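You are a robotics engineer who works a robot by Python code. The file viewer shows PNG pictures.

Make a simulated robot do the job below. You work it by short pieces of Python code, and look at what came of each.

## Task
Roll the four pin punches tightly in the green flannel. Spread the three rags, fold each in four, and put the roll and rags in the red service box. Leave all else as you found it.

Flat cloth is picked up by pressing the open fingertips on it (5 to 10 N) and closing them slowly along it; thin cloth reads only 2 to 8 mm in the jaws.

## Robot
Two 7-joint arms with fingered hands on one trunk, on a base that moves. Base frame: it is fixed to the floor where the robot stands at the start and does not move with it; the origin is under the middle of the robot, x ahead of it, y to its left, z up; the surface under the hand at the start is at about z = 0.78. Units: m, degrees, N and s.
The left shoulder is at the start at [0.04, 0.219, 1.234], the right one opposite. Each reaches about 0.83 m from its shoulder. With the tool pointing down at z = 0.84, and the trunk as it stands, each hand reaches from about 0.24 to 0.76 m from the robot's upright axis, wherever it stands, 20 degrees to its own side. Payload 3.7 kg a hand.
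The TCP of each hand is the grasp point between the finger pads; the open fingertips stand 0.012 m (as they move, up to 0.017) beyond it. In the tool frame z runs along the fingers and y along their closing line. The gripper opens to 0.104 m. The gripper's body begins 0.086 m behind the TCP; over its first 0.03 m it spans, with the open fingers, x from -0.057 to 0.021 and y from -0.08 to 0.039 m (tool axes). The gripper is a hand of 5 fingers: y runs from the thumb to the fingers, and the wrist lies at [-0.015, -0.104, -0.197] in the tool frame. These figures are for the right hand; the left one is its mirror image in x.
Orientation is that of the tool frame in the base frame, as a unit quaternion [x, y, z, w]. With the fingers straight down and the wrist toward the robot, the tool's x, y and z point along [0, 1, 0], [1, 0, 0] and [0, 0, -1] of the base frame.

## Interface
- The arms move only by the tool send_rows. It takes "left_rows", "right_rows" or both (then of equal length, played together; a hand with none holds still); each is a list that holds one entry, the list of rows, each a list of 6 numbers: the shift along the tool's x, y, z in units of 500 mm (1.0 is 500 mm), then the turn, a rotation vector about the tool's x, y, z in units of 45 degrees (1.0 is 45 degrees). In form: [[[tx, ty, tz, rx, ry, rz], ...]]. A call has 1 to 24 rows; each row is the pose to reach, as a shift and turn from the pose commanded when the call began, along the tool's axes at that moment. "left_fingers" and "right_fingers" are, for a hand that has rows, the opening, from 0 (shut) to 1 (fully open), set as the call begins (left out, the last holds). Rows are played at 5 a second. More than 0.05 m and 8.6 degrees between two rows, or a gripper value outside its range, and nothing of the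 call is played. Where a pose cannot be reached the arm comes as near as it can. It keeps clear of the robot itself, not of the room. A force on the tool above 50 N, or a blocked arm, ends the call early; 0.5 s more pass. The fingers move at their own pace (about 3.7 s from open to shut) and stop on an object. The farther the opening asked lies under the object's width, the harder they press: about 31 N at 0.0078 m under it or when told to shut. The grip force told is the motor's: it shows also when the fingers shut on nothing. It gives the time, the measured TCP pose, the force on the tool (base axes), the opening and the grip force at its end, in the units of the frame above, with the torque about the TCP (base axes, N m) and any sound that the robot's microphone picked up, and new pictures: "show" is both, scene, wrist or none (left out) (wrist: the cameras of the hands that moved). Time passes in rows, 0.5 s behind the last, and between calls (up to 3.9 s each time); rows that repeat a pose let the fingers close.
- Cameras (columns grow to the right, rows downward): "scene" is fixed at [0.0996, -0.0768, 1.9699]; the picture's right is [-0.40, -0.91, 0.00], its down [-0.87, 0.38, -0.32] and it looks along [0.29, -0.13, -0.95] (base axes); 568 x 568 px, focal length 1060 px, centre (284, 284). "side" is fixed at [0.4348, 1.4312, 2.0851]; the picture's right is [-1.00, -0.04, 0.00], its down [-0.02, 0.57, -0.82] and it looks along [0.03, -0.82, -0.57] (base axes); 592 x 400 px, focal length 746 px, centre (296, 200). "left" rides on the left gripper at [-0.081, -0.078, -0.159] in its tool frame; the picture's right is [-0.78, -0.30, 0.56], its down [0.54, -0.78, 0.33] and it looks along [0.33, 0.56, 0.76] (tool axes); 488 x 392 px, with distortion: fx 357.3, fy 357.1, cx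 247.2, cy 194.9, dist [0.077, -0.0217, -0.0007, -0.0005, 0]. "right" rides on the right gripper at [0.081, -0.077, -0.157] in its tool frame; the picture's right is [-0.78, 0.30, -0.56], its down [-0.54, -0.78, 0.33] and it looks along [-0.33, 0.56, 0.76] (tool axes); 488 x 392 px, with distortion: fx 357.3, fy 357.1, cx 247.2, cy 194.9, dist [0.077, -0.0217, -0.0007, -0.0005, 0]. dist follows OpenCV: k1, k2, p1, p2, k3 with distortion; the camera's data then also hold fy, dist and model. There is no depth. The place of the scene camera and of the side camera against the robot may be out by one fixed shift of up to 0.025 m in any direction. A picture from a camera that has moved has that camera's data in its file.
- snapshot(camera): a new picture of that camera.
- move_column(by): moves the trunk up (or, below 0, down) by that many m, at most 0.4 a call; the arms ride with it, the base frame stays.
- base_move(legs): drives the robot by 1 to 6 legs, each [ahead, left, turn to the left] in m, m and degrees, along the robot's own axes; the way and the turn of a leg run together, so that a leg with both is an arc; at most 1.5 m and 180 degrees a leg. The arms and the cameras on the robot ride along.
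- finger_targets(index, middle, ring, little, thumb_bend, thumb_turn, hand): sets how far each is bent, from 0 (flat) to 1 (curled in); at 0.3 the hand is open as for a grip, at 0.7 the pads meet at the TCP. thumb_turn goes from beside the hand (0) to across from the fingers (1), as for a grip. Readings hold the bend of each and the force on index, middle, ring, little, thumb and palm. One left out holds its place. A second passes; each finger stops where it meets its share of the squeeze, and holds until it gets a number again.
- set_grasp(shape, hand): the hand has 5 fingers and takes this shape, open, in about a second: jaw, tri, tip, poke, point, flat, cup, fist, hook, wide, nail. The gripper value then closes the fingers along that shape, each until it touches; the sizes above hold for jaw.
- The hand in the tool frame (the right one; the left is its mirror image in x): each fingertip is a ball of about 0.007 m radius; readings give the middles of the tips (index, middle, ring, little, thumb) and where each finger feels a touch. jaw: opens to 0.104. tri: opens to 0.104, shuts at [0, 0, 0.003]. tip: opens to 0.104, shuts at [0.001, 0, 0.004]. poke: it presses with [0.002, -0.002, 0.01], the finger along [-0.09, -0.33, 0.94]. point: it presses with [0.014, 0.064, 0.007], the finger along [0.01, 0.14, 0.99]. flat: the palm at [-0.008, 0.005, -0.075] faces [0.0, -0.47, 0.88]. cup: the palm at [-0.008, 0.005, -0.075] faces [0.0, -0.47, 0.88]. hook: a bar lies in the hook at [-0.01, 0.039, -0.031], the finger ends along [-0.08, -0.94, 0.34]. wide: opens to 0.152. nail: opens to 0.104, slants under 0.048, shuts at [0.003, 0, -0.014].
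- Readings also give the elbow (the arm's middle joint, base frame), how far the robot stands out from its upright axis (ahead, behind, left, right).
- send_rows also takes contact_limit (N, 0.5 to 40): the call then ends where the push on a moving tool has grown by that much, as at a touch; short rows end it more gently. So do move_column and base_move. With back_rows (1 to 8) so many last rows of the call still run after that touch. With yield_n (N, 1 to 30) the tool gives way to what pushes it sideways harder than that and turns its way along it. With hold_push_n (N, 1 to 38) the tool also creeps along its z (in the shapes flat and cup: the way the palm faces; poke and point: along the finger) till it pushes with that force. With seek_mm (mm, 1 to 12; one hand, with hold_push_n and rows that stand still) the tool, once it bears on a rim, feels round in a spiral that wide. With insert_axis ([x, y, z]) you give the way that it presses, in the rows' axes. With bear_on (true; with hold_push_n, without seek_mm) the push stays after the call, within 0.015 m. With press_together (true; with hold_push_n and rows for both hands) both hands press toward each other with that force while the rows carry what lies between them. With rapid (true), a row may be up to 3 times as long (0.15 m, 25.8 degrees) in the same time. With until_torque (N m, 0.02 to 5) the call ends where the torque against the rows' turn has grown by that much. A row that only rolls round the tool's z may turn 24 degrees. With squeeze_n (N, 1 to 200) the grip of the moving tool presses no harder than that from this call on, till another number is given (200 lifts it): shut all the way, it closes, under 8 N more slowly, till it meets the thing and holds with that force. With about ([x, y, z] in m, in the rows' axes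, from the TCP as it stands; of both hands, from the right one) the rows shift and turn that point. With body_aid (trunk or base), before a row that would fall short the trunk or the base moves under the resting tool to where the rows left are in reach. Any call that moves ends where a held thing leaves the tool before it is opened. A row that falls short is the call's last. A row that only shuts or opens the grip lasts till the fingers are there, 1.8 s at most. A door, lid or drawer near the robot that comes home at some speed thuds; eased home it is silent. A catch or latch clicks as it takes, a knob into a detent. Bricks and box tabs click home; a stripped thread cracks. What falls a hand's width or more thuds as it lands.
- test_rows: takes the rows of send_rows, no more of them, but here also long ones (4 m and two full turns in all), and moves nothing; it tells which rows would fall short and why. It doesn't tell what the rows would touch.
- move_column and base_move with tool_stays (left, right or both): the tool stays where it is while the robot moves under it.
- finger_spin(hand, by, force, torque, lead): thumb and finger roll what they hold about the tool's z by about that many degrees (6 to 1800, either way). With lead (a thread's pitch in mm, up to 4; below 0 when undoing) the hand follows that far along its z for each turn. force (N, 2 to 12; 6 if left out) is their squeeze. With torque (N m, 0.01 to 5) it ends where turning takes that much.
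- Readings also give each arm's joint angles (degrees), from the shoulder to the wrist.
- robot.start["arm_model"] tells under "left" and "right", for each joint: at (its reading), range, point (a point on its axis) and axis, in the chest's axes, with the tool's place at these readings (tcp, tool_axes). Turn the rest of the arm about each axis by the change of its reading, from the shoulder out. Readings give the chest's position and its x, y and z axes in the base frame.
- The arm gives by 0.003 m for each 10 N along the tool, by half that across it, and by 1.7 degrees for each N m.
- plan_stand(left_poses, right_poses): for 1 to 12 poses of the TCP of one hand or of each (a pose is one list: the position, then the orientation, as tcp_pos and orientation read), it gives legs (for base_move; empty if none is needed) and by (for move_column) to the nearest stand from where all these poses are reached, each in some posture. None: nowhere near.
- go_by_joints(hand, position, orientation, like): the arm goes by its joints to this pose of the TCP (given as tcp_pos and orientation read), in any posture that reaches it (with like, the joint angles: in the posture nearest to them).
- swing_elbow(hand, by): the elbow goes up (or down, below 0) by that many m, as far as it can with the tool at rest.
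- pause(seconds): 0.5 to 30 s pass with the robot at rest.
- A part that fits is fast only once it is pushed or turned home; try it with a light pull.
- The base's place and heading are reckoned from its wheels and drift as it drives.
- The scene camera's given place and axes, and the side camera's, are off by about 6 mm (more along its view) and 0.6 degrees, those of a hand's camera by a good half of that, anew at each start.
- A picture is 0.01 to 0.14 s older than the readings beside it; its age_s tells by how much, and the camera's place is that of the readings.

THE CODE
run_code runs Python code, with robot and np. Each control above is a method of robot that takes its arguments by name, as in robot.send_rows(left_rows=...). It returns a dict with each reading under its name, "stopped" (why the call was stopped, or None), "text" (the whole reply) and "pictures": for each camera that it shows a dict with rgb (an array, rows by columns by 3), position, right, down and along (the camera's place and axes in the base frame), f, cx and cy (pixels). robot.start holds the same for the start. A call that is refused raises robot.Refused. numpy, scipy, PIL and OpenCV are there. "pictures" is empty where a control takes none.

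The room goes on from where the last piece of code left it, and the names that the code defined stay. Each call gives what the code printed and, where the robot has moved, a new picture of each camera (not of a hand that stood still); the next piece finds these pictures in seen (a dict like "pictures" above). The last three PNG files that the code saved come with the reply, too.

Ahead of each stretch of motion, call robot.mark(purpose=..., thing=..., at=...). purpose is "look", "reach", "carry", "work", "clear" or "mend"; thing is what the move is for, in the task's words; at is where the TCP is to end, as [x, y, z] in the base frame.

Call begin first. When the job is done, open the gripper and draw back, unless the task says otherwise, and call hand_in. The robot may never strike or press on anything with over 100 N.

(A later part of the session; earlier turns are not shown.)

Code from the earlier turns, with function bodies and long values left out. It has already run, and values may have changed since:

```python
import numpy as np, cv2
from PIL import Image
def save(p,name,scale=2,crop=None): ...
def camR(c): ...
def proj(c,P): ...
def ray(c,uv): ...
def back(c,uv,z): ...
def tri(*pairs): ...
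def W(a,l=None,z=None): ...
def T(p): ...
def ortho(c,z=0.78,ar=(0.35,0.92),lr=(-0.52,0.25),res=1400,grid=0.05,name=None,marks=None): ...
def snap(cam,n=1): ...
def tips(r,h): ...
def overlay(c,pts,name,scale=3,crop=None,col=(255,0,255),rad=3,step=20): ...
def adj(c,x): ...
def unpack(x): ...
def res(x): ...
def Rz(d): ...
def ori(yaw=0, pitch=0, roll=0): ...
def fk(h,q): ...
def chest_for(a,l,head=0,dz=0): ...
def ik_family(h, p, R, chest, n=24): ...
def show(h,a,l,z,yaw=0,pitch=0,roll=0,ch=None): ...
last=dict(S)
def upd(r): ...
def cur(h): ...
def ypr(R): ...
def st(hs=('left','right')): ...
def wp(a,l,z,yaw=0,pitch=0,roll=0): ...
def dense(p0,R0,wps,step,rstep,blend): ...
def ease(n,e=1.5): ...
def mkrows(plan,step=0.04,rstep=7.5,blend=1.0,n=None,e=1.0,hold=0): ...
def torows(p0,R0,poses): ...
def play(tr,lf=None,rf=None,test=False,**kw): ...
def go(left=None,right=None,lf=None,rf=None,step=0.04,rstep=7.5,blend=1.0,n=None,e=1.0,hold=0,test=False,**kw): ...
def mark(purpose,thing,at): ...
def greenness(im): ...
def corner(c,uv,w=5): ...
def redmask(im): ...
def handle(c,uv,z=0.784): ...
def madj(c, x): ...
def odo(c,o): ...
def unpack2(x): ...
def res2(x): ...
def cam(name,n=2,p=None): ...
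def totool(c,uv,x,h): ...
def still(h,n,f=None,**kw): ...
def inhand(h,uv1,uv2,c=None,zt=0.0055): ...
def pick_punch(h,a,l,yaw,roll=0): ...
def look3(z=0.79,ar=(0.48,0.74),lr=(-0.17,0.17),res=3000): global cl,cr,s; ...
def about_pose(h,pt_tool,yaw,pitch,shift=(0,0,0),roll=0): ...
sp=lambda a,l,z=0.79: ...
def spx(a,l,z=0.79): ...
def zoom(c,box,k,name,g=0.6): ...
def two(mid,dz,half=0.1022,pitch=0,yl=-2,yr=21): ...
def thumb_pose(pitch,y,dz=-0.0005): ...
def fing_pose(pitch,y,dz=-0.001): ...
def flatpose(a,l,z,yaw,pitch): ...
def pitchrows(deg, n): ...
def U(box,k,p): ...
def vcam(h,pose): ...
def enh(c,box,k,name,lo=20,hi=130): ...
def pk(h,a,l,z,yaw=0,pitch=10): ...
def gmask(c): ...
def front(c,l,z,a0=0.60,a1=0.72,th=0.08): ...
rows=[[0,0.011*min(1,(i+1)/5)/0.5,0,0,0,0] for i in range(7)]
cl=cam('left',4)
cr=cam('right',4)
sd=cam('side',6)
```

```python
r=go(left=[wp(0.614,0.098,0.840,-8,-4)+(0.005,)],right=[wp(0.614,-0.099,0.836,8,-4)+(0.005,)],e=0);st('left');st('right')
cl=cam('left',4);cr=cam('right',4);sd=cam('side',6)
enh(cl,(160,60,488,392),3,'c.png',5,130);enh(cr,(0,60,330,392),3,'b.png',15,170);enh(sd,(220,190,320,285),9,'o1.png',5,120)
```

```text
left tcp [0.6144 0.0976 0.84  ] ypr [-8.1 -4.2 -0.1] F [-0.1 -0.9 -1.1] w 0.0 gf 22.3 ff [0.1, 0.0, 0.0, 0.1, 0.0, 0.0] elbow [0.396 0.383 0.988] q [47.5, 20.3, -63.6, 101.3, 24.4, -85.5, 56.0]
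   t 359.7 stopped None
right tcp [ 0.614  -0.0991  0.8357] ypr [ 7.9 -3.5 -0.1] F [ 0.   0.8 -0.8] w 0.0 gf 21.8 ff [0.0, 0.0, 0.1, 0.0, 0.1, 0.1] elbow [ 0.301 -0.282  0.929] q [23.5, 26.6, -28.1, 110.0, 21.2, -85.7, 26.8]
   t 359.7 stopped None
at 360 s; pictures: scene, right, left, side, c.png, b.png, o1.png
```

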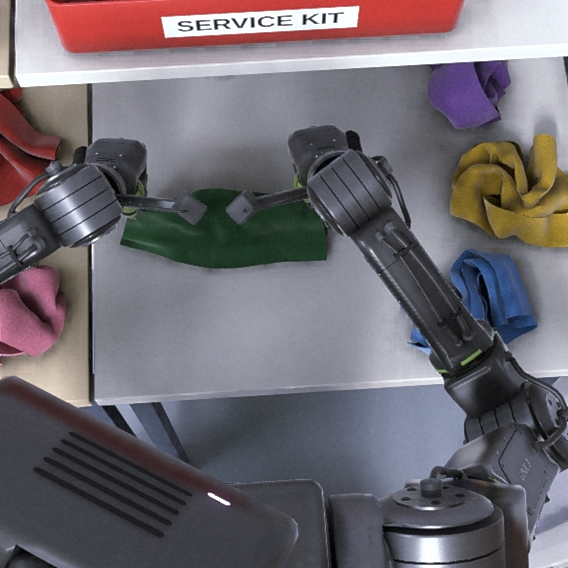

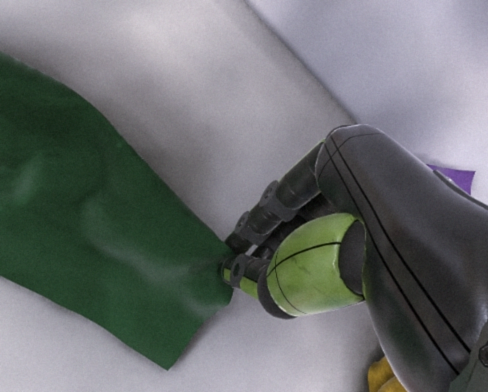

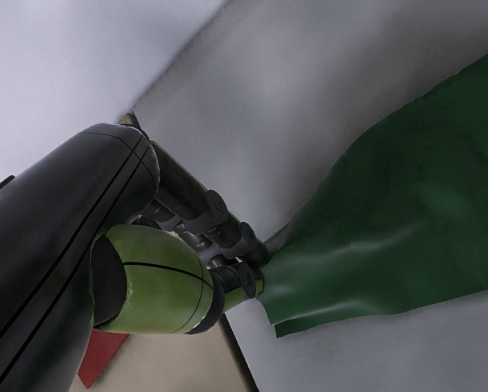

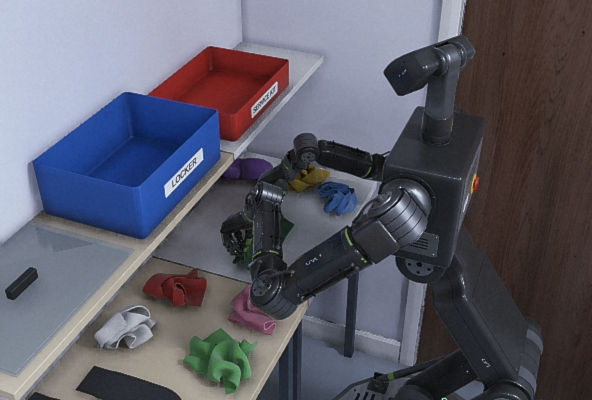

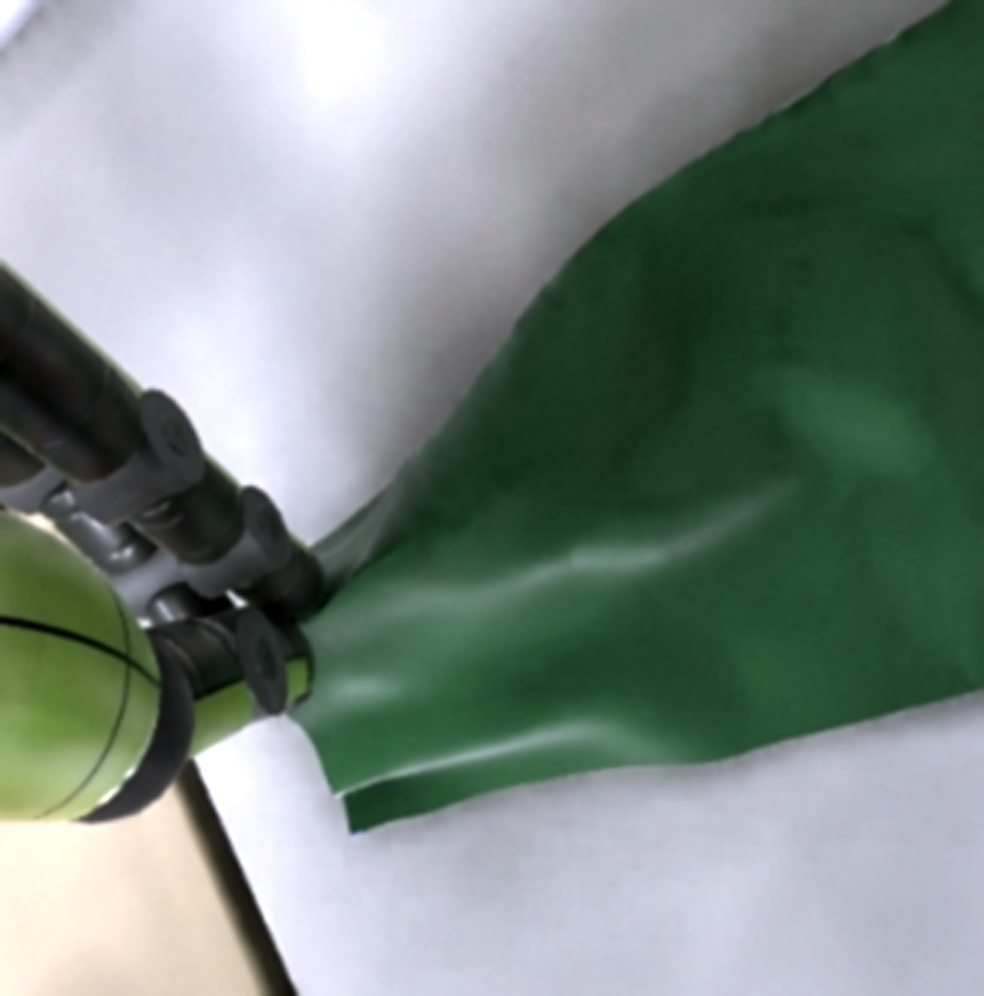

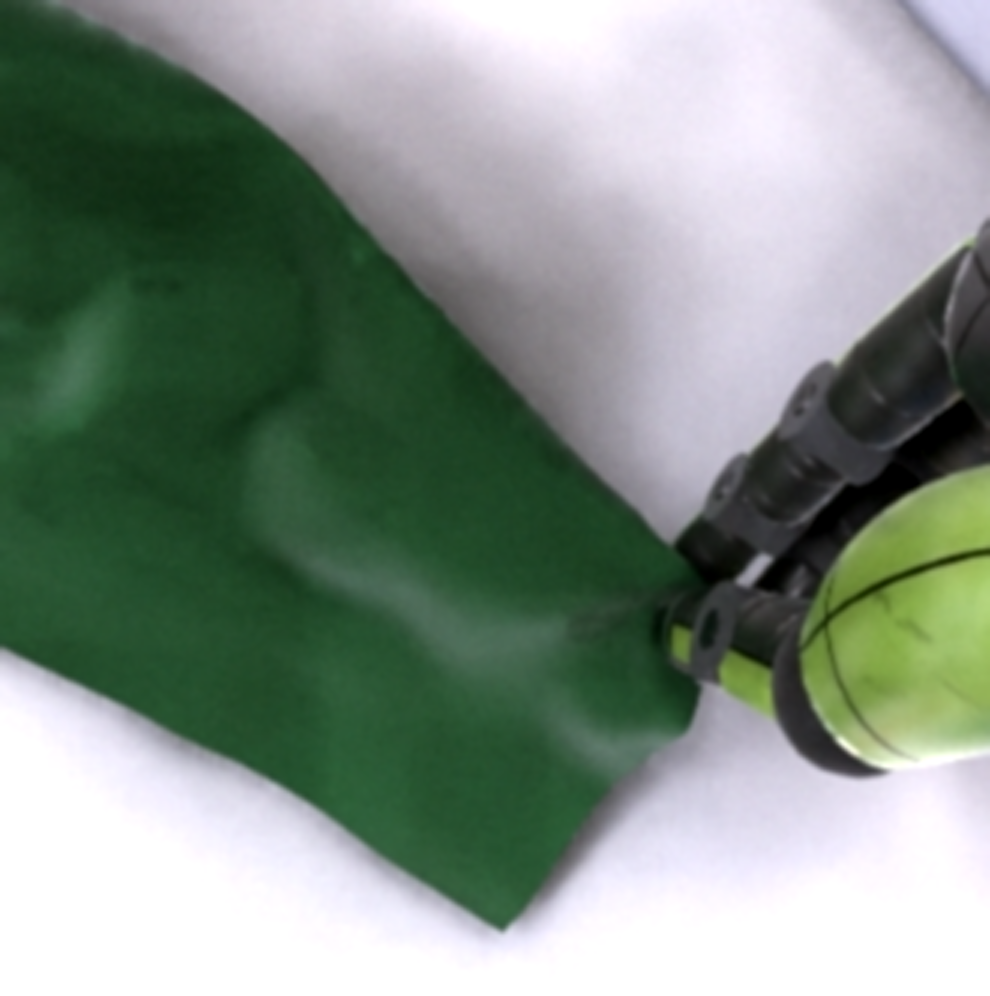

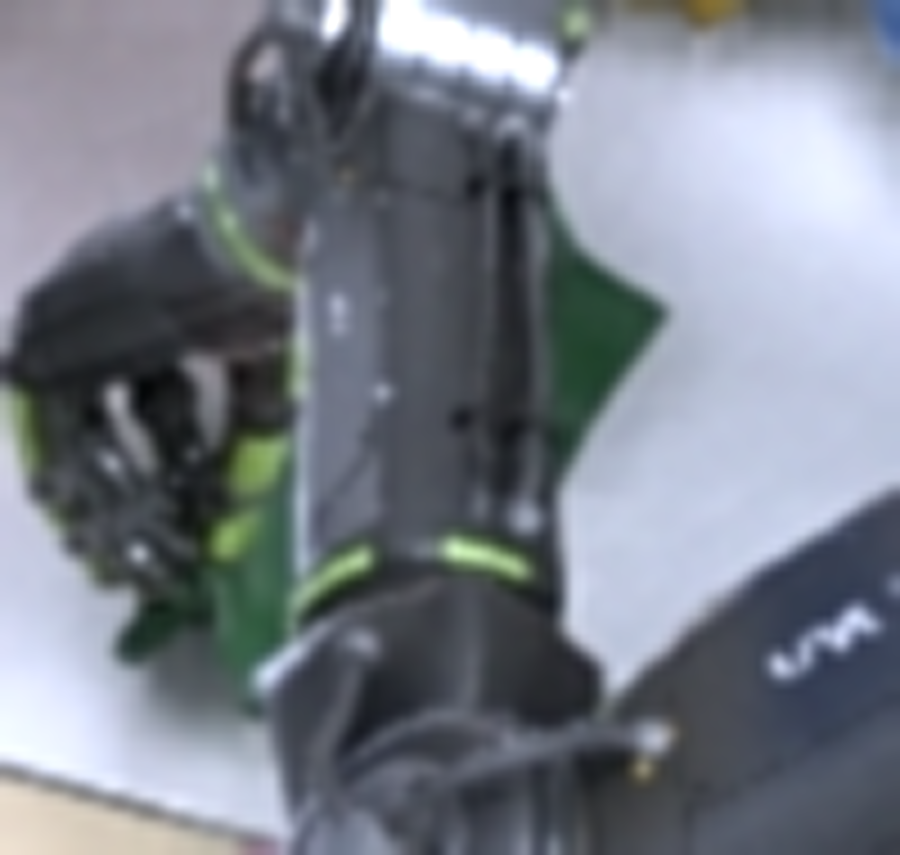

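```python
r=go(left=[wp(0.620,0.098,0.856,-8,-7)+(0.005,)],right=[wp(0.620,-0.099,0.852,8,-7)+(0.005,)],e=0);st('left');st('right')
cl=cam('left',4);cr=cam('right',4);sd=cam('side',6)
enh(cl,(160,60,488,392),3,'c.png',5,130);enh(cr,(0,60,330,392),3,'b.png',15,170);enh(sd,(220,190,320,285),9,'o1.png',5,120)
```

```text
left tcp [0.6203 0.098  0.8557] ypr [-8.1 -6.6 -0.2] F [-0.1 -1.6 -2.6] w 0.0 gf 21.9 ff [0.0, 0.1, 0.1, 0.1, 0.0, 0.0] elbow [0.405 0.377 0.997] q [49.9, 19.2, -61.8, 99.6, 28.5, -88.2, 54.0]
   t 360.9 stopped None
right tcp [ 0.6198 -0.099   0.8519] ypr [ 8.  -6.8  0.2] F [-0.1  1.7 -2.3] w 0.0 gf 22.7 ff [0.1, 0.0, 0.0, 0.1, 0.1, 0.0] elbow [ 0.321 -0.277  0.938] q [27.9, 25.4, -27.7, 107.9, 24.6, -91.0, 25.8]
   t 360.9 stopped None
at 361 s; pictures: scene, right, left, side, c.png, b.png, o1.png
```

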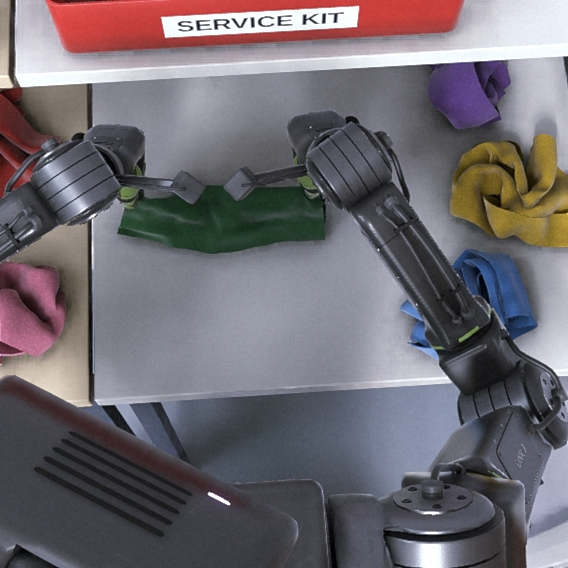

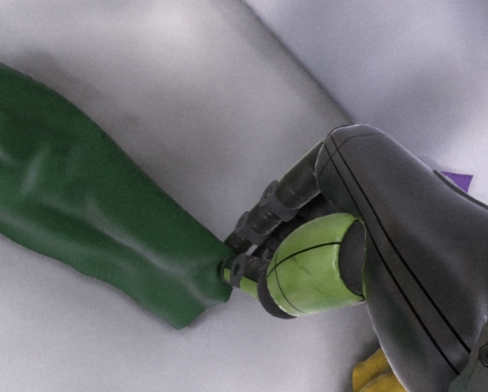

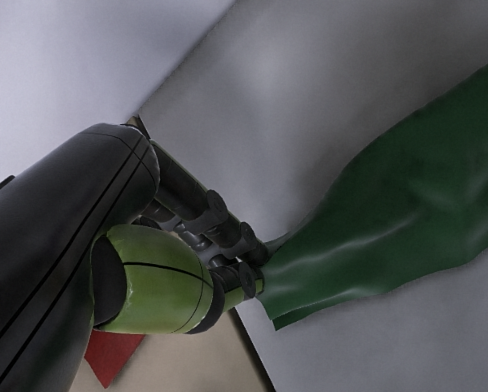

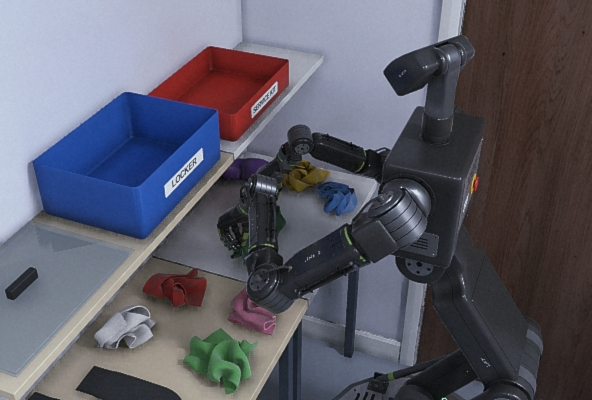

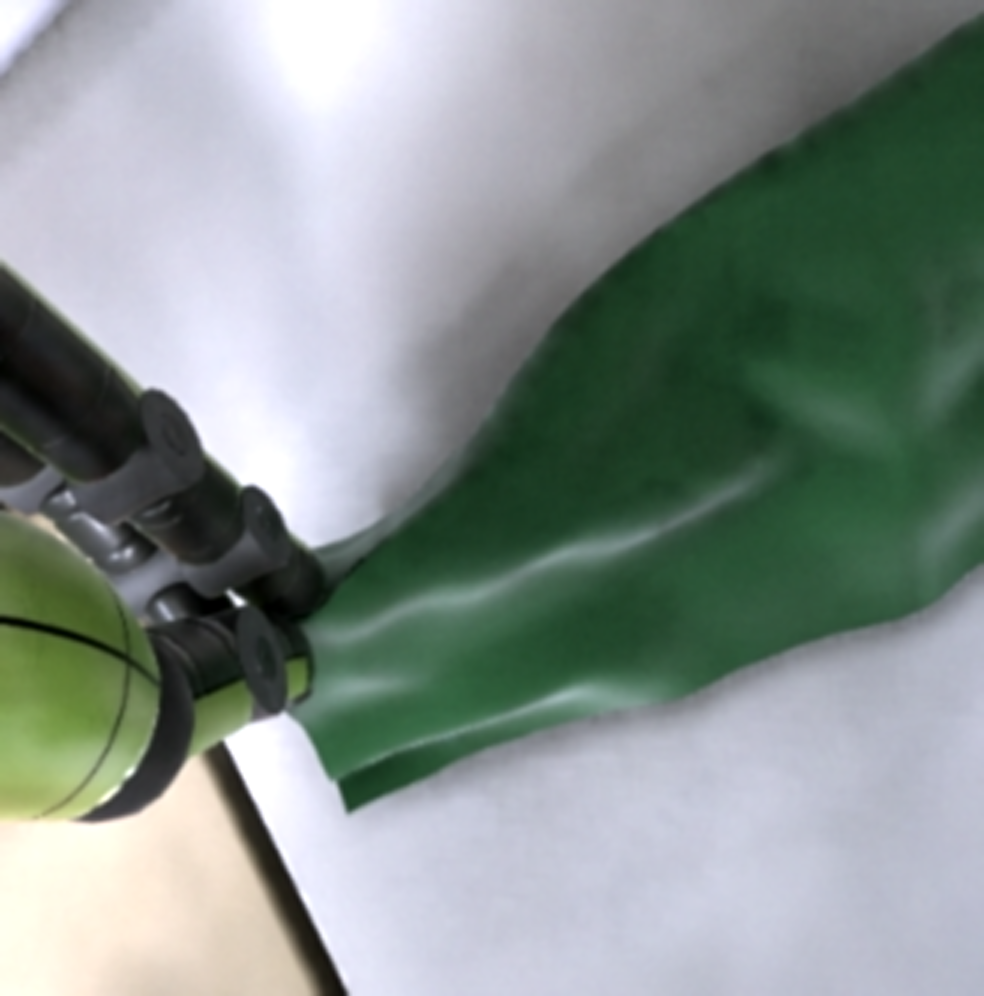

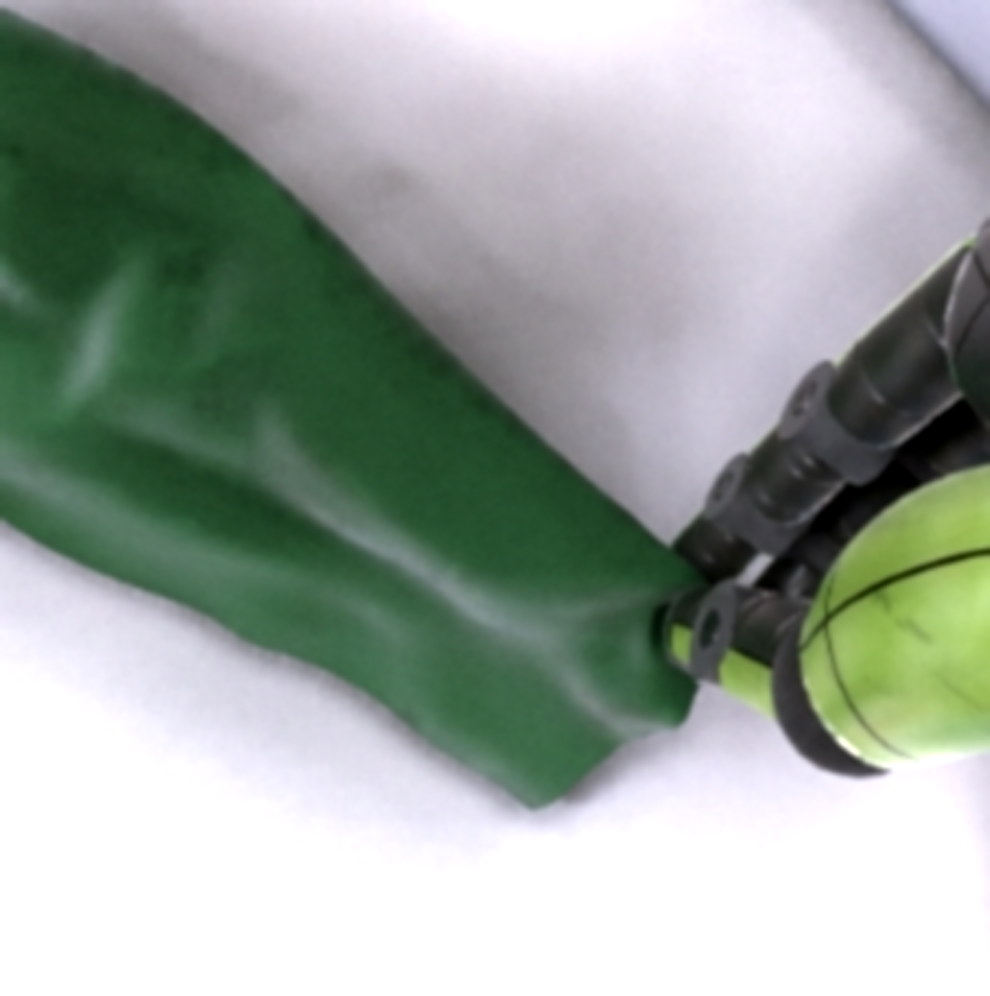

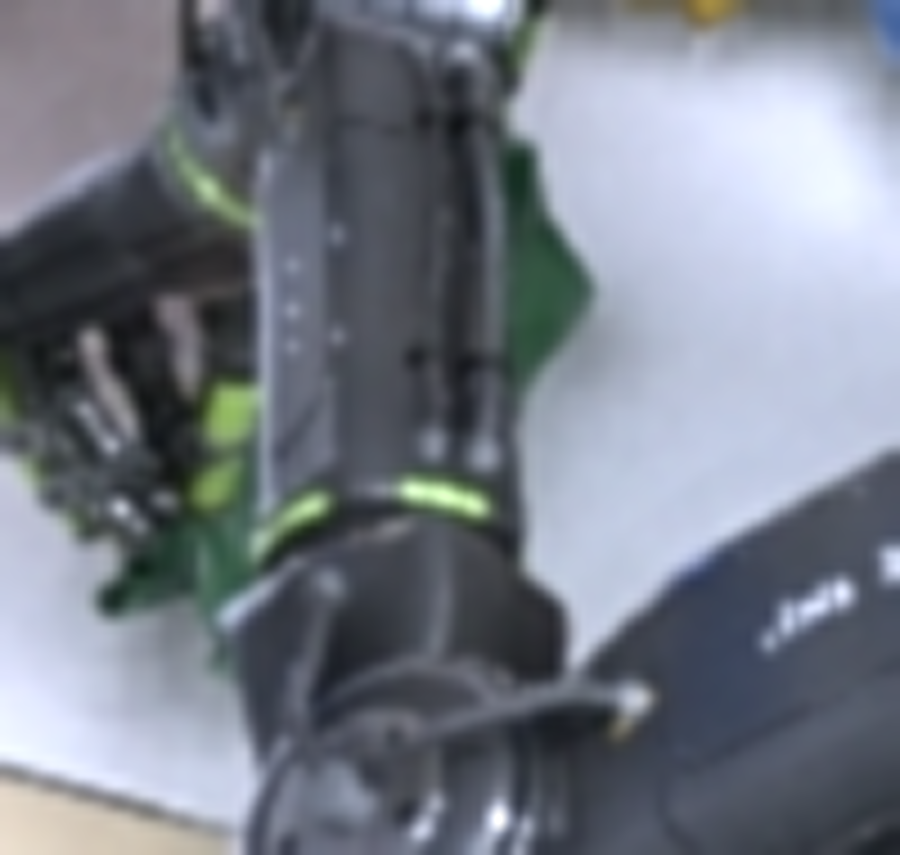

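```python
s=cam('scene',6);bl=(160,60);br=(0,60)
zoom(s,(100,150,350,280),5,'o1.png',0.6)
p,e=tri((cl,U(bl,3,(350,810))),(s,(118.5,233.5)));print('L',np.round(T(p),4),np.round(e,4))
p,e=tri((cr,U(br,3,(535,808))),(s,(325,240)));print('R',np.round(T(p),4),np.round(e,4))
def rear(c,l,z,a0=0.50,a1=0.64,th=0.08):
    aa=np.arange(a0,a1,0.0005);P=np.array([W(a,l,z) for a in aa]);uv=proj(c,P).astype(np.float32)
    g=cv2.remap(gmask(c),uv[:,0][None],uv[:,1][None],cv2.INTER_LINEAR)[0]
    i=np.where(g>th)[0];return round(float(aa[i.min()]),4) if len(i) else None
for l in (0.07,0.04,0.01,-0.02,-0.06):
    print(l,[(z,rear(s,l,z),rear(cl,l,z),rear(cr,l,z)) for z in (0.78,0.79,0.80,0.81)])
for l in (0.04,0.01,-0.02):
    print('front',l,[(z,front(s,l,z),front(cl,l,z),front(cr,l,z)) for z in (0.80,0.82,0.84)])
```

```text
L [0.5952 0.1247 0.8026] [0.0002 0.0002]
R [ 0.5808 -0.1179  0.7778] [0.0001 0.0001]
0.07 [(0.78, 0.5855, 0.585, None), (0.79, 0.582, 0.584, None), (0.8, 0.579, 0.5835, None), (0.81, 0.5755, 0.5825, None)]
0.04 [(0.78, 0.5775, 0.577, 0.6145), (0.79, 0.574, 0.576, 0.615), (0.8, 0.57, 0.575, 0.6155), (0.81, 0.5665, 0.574, 0.616)]
0.01 [(0.78, 0.572, 0.57, 0.5805), (0.79, 0.5685, 0.5695, 0.5805), (0.8, 0.5645, 0.569, 0.581), (0.81, 0.5605, 0.568, 0.5815)]
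-0.02 [(0.78, 0.574, 0.5955, 0.573), (0.79, 0.5705, 0.596, 0.572), (0.8, 0.5665, 0.5965, 0.5705), (0.81, 0.5625, 0.5965, 0.5695)]
-0.06 [(0.78, 0.5805, None, 0.5795), (0.79, 0.577, None, 0.5785), (0.8, 0.573, None, 0.577), (0.81, 0.5695, None, 0.576)]
front 0.04 [(0.8, np.float64(0.629), np.float64(0.648), np.float64(0.648)), (0.82, np.float64(0.6215), np.float64(0.6385), np.float64(0.6365)), (0.84, np.float64(0.6135), np.float64(0.6295), np.float64(0.6255))]
front 0.01 [(0.8, np.float64(0.652), np.float64(0.653), np.float64(0.649)), (0.82, np.float64(0.643), np.float64(0.6435), np.float64(0.64)), (0.84, np.float64(0.634), np.float64(0.634), np.float64(0.631))]
front -0.02 [(0.8, np.float64(0.6305), np.float64(0.65), np.float64(0.6455)), (0.82, np.float64(0.6215), np.float64(0.6405), np.float64(0.6365)), (0.84, np.float64(0.613), np.float64(0.6305), np.float64(0.628))]
at 361 s; pictures: o1.png
```

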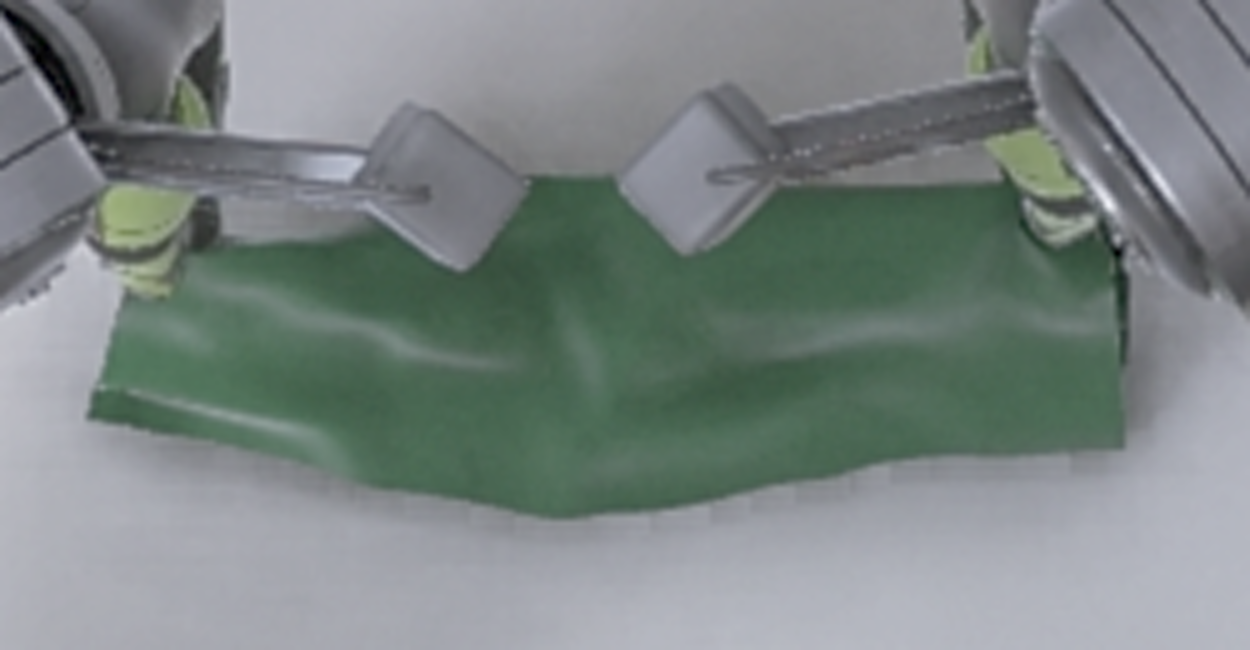

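```python
mark('work','roll of punches in the green flannel',[0.69,-0.099,0.797])
L=[];Rr=[]
for th in (20,40,60,75,86):
    t=np.radians(th);a=0.620+0.013*t+0.055*np.sin(t);z=0.793+0.056*np.cos(t);pit=-7-th*0.13;ro=min(6,th*0.12)
    L.append(wp(a,0.098,z+0.004,-8,pit,-ro)+(0.008,));Rr.append(wp(a,-0.099,z,8,pit,ro)+(0.008,))
r=go(left=L,right=Rr,e=0.5);st('left');st('right')
cl=cam('left',4);cr=cam('right',4);s=cam('scene',4)
enh(cl,(160,60,488,392),3,'c.png',5,130);enh(cr,(0,60,330,392),3,'b.png',15,170);ortho(s,0.79,ar=(0.54,0.76),lr=(-0.15,0.15),res=3500,grid=0.02,name='o1.png')
```

```text
left tcp [0.6937 0.0985 0.8014] ypr [ -8.  -18.   -5.9] F [-1.2 -0.7  1.3] w 0.0 gf 21.7 ff [0.1, 0.0, 0.0, 0.1, 0.1, 0.0] elbow [0.432 0.327 1.014] q [55.1, 9.7, -58.2, 64.0, 41.6, -75.3, 38.1]
   t 364.2 stopped None
right tcp [ 0.694  -0.0985  0.7966] ypr [  8.4 -18.3   6.2] F [ 0.1  0.7 -0.6] w 0.0 gf 22.3 ff [0.0, 0.0, 0.0, 0.1, 0.1, 0.0] elbow [ 0.384 -0.231  0.967] q [41.2, 16.8, -28.0, 71.6, 31.8, -83.5, 15.1]
   t 364.2 stopped None
at 364 s; pictures: scene, right, left, side, c.png, b.png, o1.png
```

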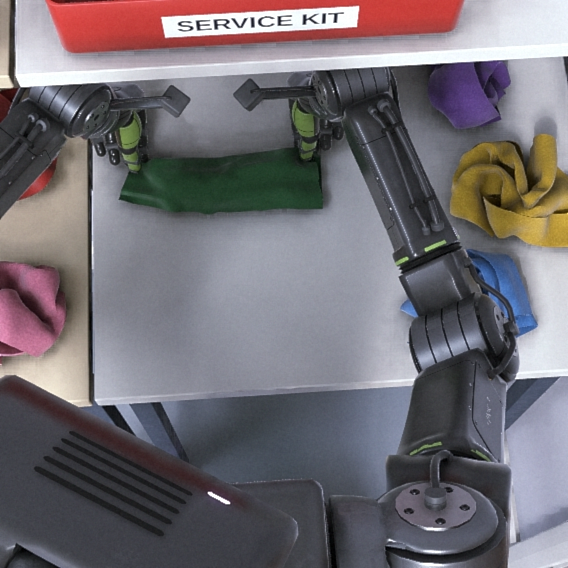

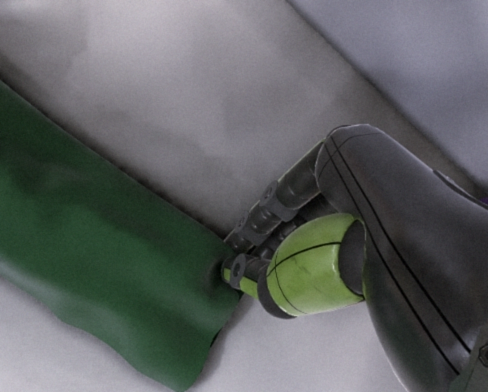

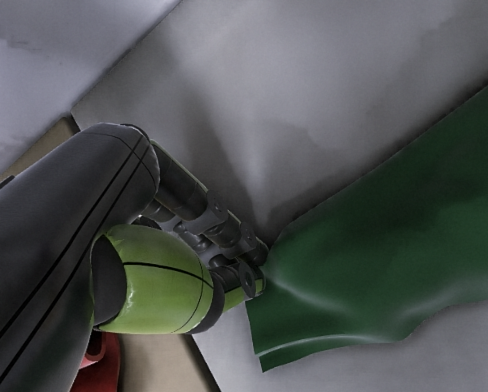

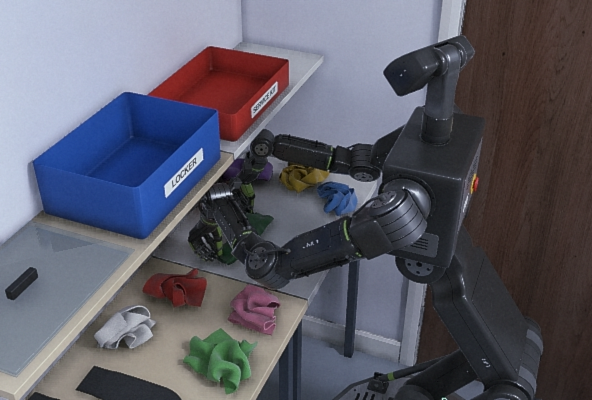

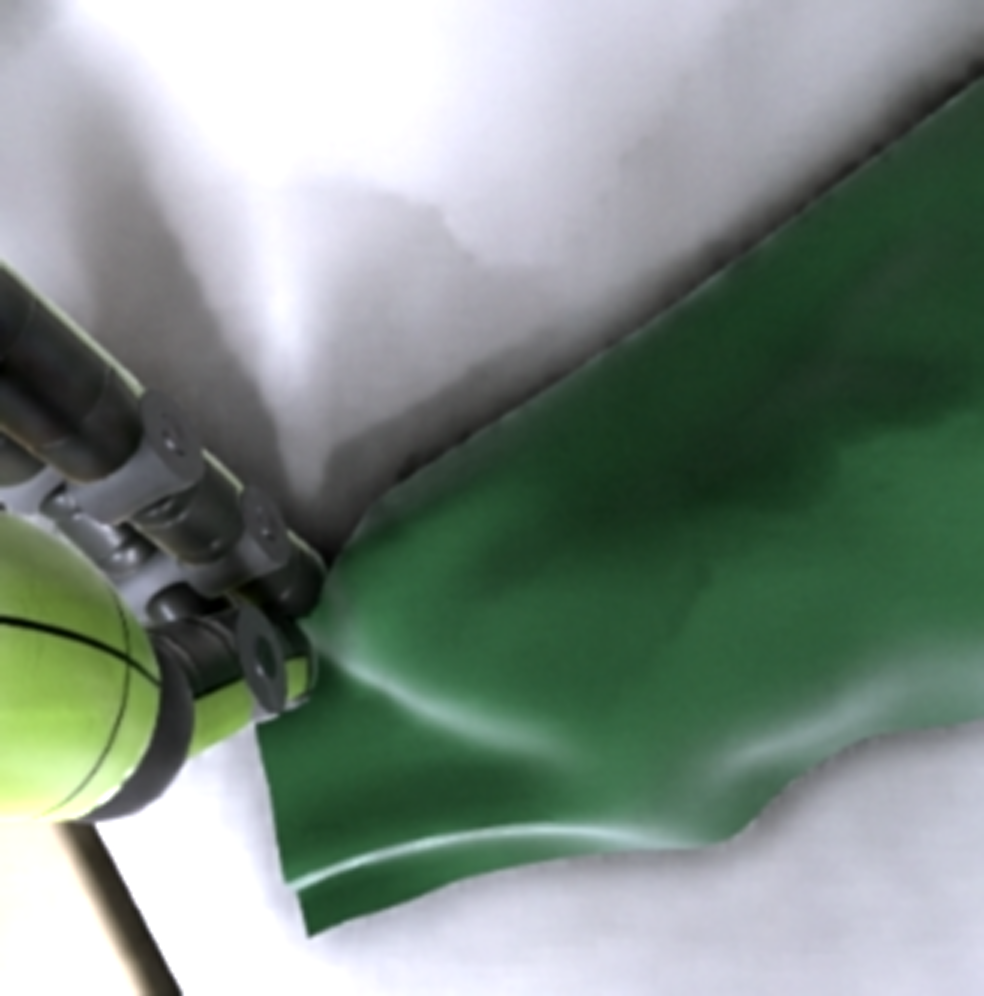

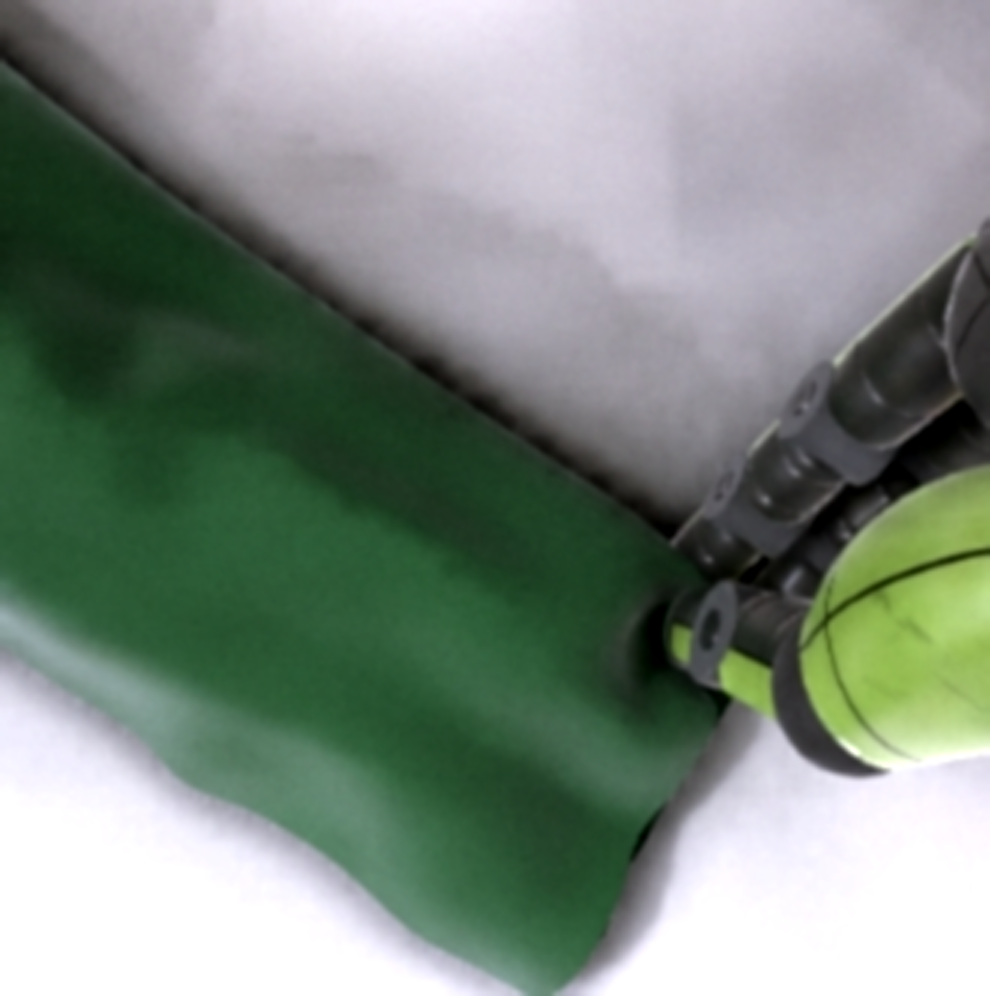

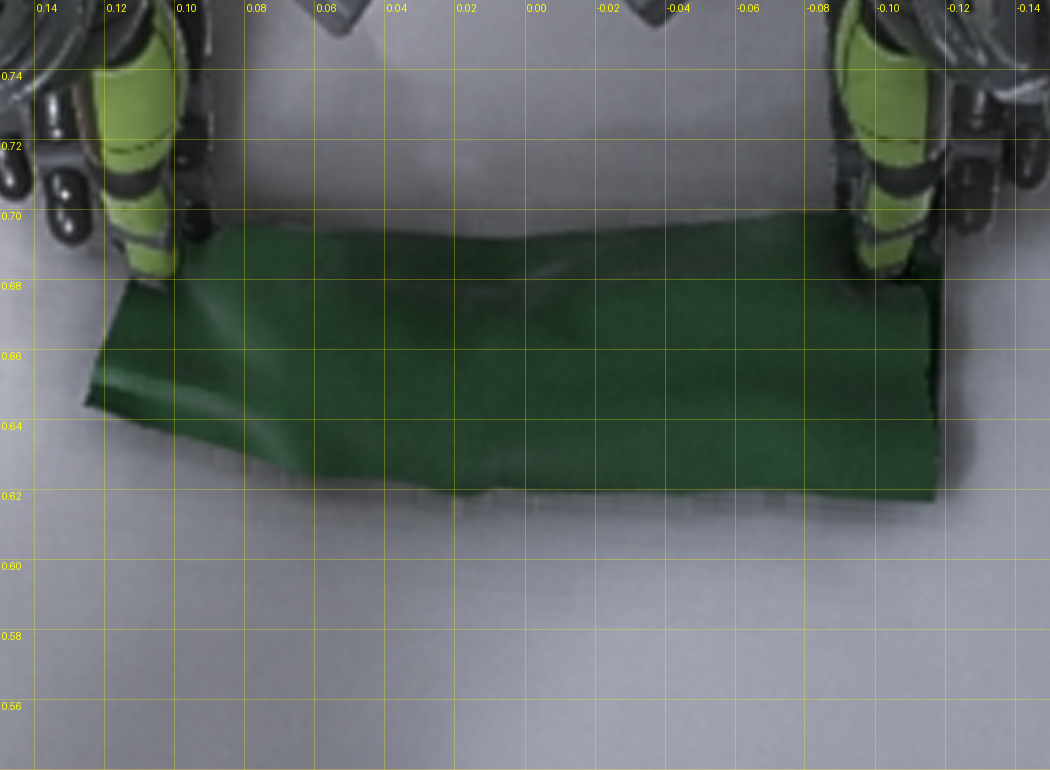

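```python
cl=cam('left',16);cr=cam('right',16);s=cam('scene',10)
def sweep(ca,cb,ar,lr,zs,res=2000,win=9,hp=6):
    best=[]
    for z in zs:
        A=ortho(ca,z,ar,lr,res).astype(np.float32);B=ortho(cb,z,ar,lr,res).astype(np.float32)
        f=lambda I:np.log(np.clip(I[...,1]-0.5*(I[...,0]+I[...,2]),0,None)+4)
        A=f(A);B=f(B)
        A=cv2.GaussianBlur(A,(0,0),1)-cv2.GaussianBlur(A,(0,0),hp);B=cv2.GaussianBlur(B,(0,0),1)-cv2.GaussianBlur(B,(0,0),hp)
        g=lambda X:cv2.GaussianBlur(X,(0,0),win)
        best.append(g(A*B)/np.sqrt(g(A*A)*g(B*B)+1e-9))
    return np.array(best)
ims=[]
for c in (cl,cr,s):
    I=ortho(c,0.797,(0.60,0.72),(-0.13,0.13),3500).astype(np.float32);m=np.median(I[200:280,350:550,1])
    ims.append(np.clip(I/m*120,0,255).astype(np.uint8))
Image.fromarray(np.vstack(ims)).save('o1.png')
for l in (0.06,0.03,0.0,-0.03,-0.06):
    print(l,'rear',[(z,rear(s,l,z,0.58,0.7),rear(cl,l,z,0.58,0.7),rear(cr,l,z,0.58,0.7)) for z in (0.78,0.79,0.80)])
    print(l,'front',[(z,float(front(s,l,z)),front(cl,l,z),front(cr,l,z)) for z in (0.78,0.79,0.80)])
```

```text
0.06 rear [(0.78, 0.627, 0.624, None), (0.79, 0.623, 0.6265, None), (0.8, 0.619, 0.629, None)]
0.06 front [(0.78, 0.7, np.float64(0.7), None), (0.79, 0.695, np.float64(0.698), None), (0.8, 0.6905, np.float64(0.6965), None)]
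0.03 rear [(0.78, 0.6245, 0.6255, 0.6735), (0.79, 0.6205, 0.6275, 0.6775), (0.8, 0.6165, 0.629, 0.681)]
0.03 front [(0.78, 0.698, np.float64(0.6975), np.float64(0.6935)), (0.79, 0.693, np.float64(0.696), np.float64(0.692)), (0.8, 0.6885, np.float64(0.694), np.float64(0.6905))]
0.0 rear [(0.78, 0.624, 0.64, 0.637), (0.79, 0.6195, 0.6435, 0.6405), (0.8, 0.6155, 0.6465, 0.644)]
0.0 front [(0.78, 0.697, np.float64(0.697), np.float64(0.6935)), (0.79, 0.692, np.float64(0.695), np.float64(0.6915)), (0.8, 0.6875, np.float64(0.693), np.float64(0.69))]
-0.03 rear [(0.78, 0.6235, 0.6765, 0.6225), (0.79, 0.6195, 0.68, 0.624), (0.8, 0.615, 0.6835, 0.626)]
-0.03 front [(0.78, 0.699, np.float64(0.697), np.float64(0.694)), (0.79, 0.694, np.float64(0.695), np.float64(0.6925)), (0.8, 0.689, np.float64(0.6935), np.float64(0.6905))]
-0.06 rear [(0.78, 0.624, None, 0.6205), (0.79, 0.62, None, 0.6225), (0.8, 0.6155, None, 0.6245)]
-0.06 front [(0.78, 0.702, None, np.float64(0.6955)), (0.79, 0.697, None, np.float64(0.694)), (0.8, 0.692, None, np.float64(0.692))]
at 364 s; pictures: o1.png
```

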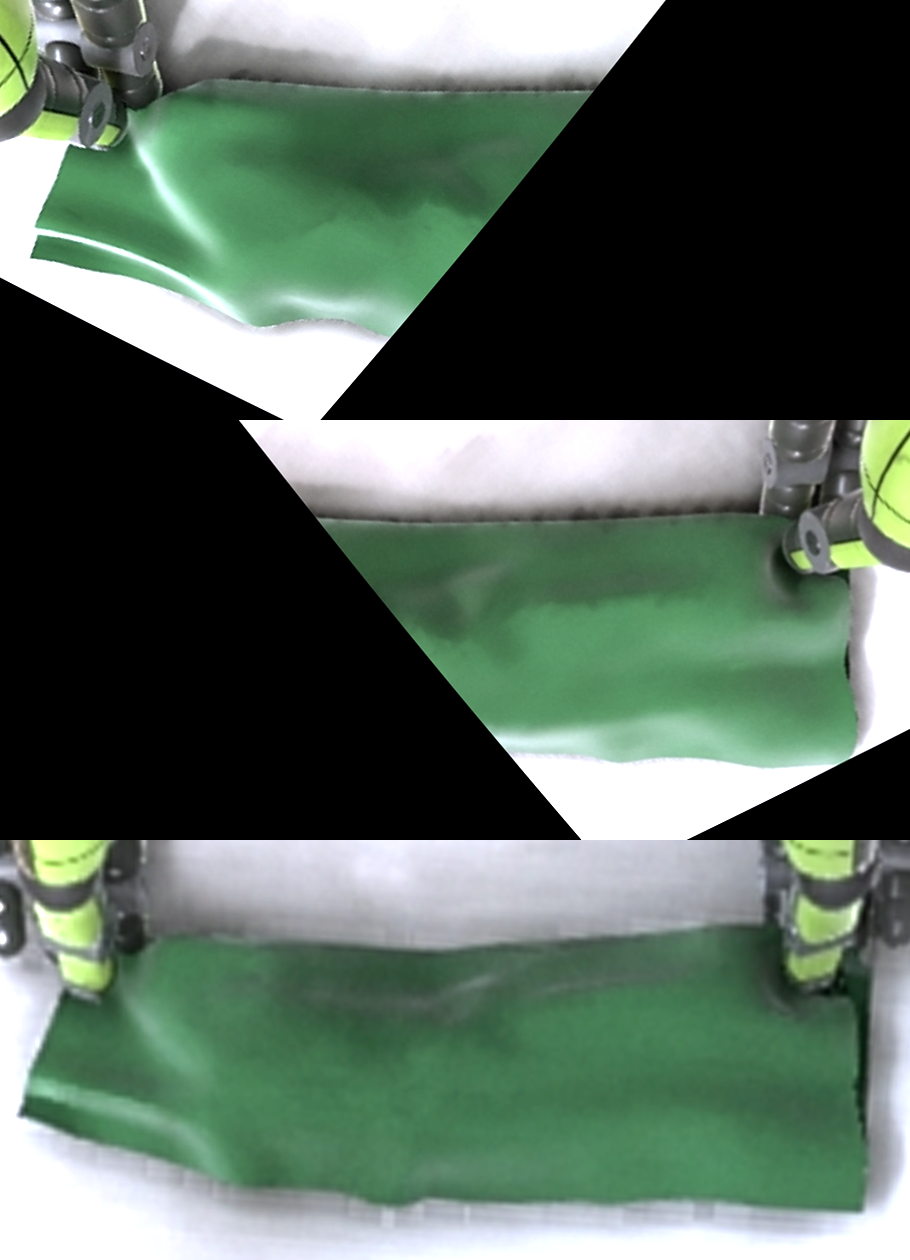

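```python
mark('clear','roll of punches in the green flannel',[0.66,-0.11,0.835])
r=go(left=[wp(0.694,0.099,0.804,-8,-18,-6)],right=[wp(0.694,-0.099,0.799,8,-18,6)],lf=0.16,rf=0.16,n=3,e=0)
r=go(left=[wp(0.698,0.112,0.825,-8,-14,-5)+(0.012,),wp(0.665,0.125,0.85,-10,0,0),wp(0.635,0.125,0.845,-12,8,0)],right=[wp(0.698,-0.112,0.82,8,-14,5)+(0.012,),wp(0.665,-0.125,0.845,8,0,0),wp(0.63,-0.12,0.84,8,8,0)])
st('left');st('right')
cl=cam('left',4);cr=cam('right',4);s=cam('scene',4);sd=cam('side',6)
enh(cl,(160,30,488,362),3,'c.png',5,130);enh(cr,(0,30,330,362),3,'b.png',15,170);ortho(s,0.79,ar=(0.54,0.76),lr=(-0.15,0.15),res=3500,grid=0.02,name='o1.png')
```

```text
left tcp [0.6354 0.1255 0.8444] ypr [-11.9   8.2  -0.2] F [ 0.1  0.  -0.2] w 0.0182 gf 0.0 ff [0.0, 0.1, 0.1, 0.1, 0.0, 0.1] elbow [0.37  0.424 0.983] q [43.5, 28.1, -63.3, 106.8, 15.3, -73.1, 54.9]
   t 367.5 stopped None
right tcp [ 0.6306 -0.1199  0.8404] ypr [7.8 8.2 0.1] F [ 0.3  0.4 -0.3] w 0.0174 gf 0.0 ff [0.0, 0.0, 0.0, 0.1, 0.0, 0.0] elbow [ 0.266 -0.299  0.923] q [16.3, 29.6, -23.7, 113.2, 17.0, -71.9, 25.7]
   t 367.5 stopped None
at 368 s; pictures: scene, right, left, side, c.png, b.png, o1.png
```

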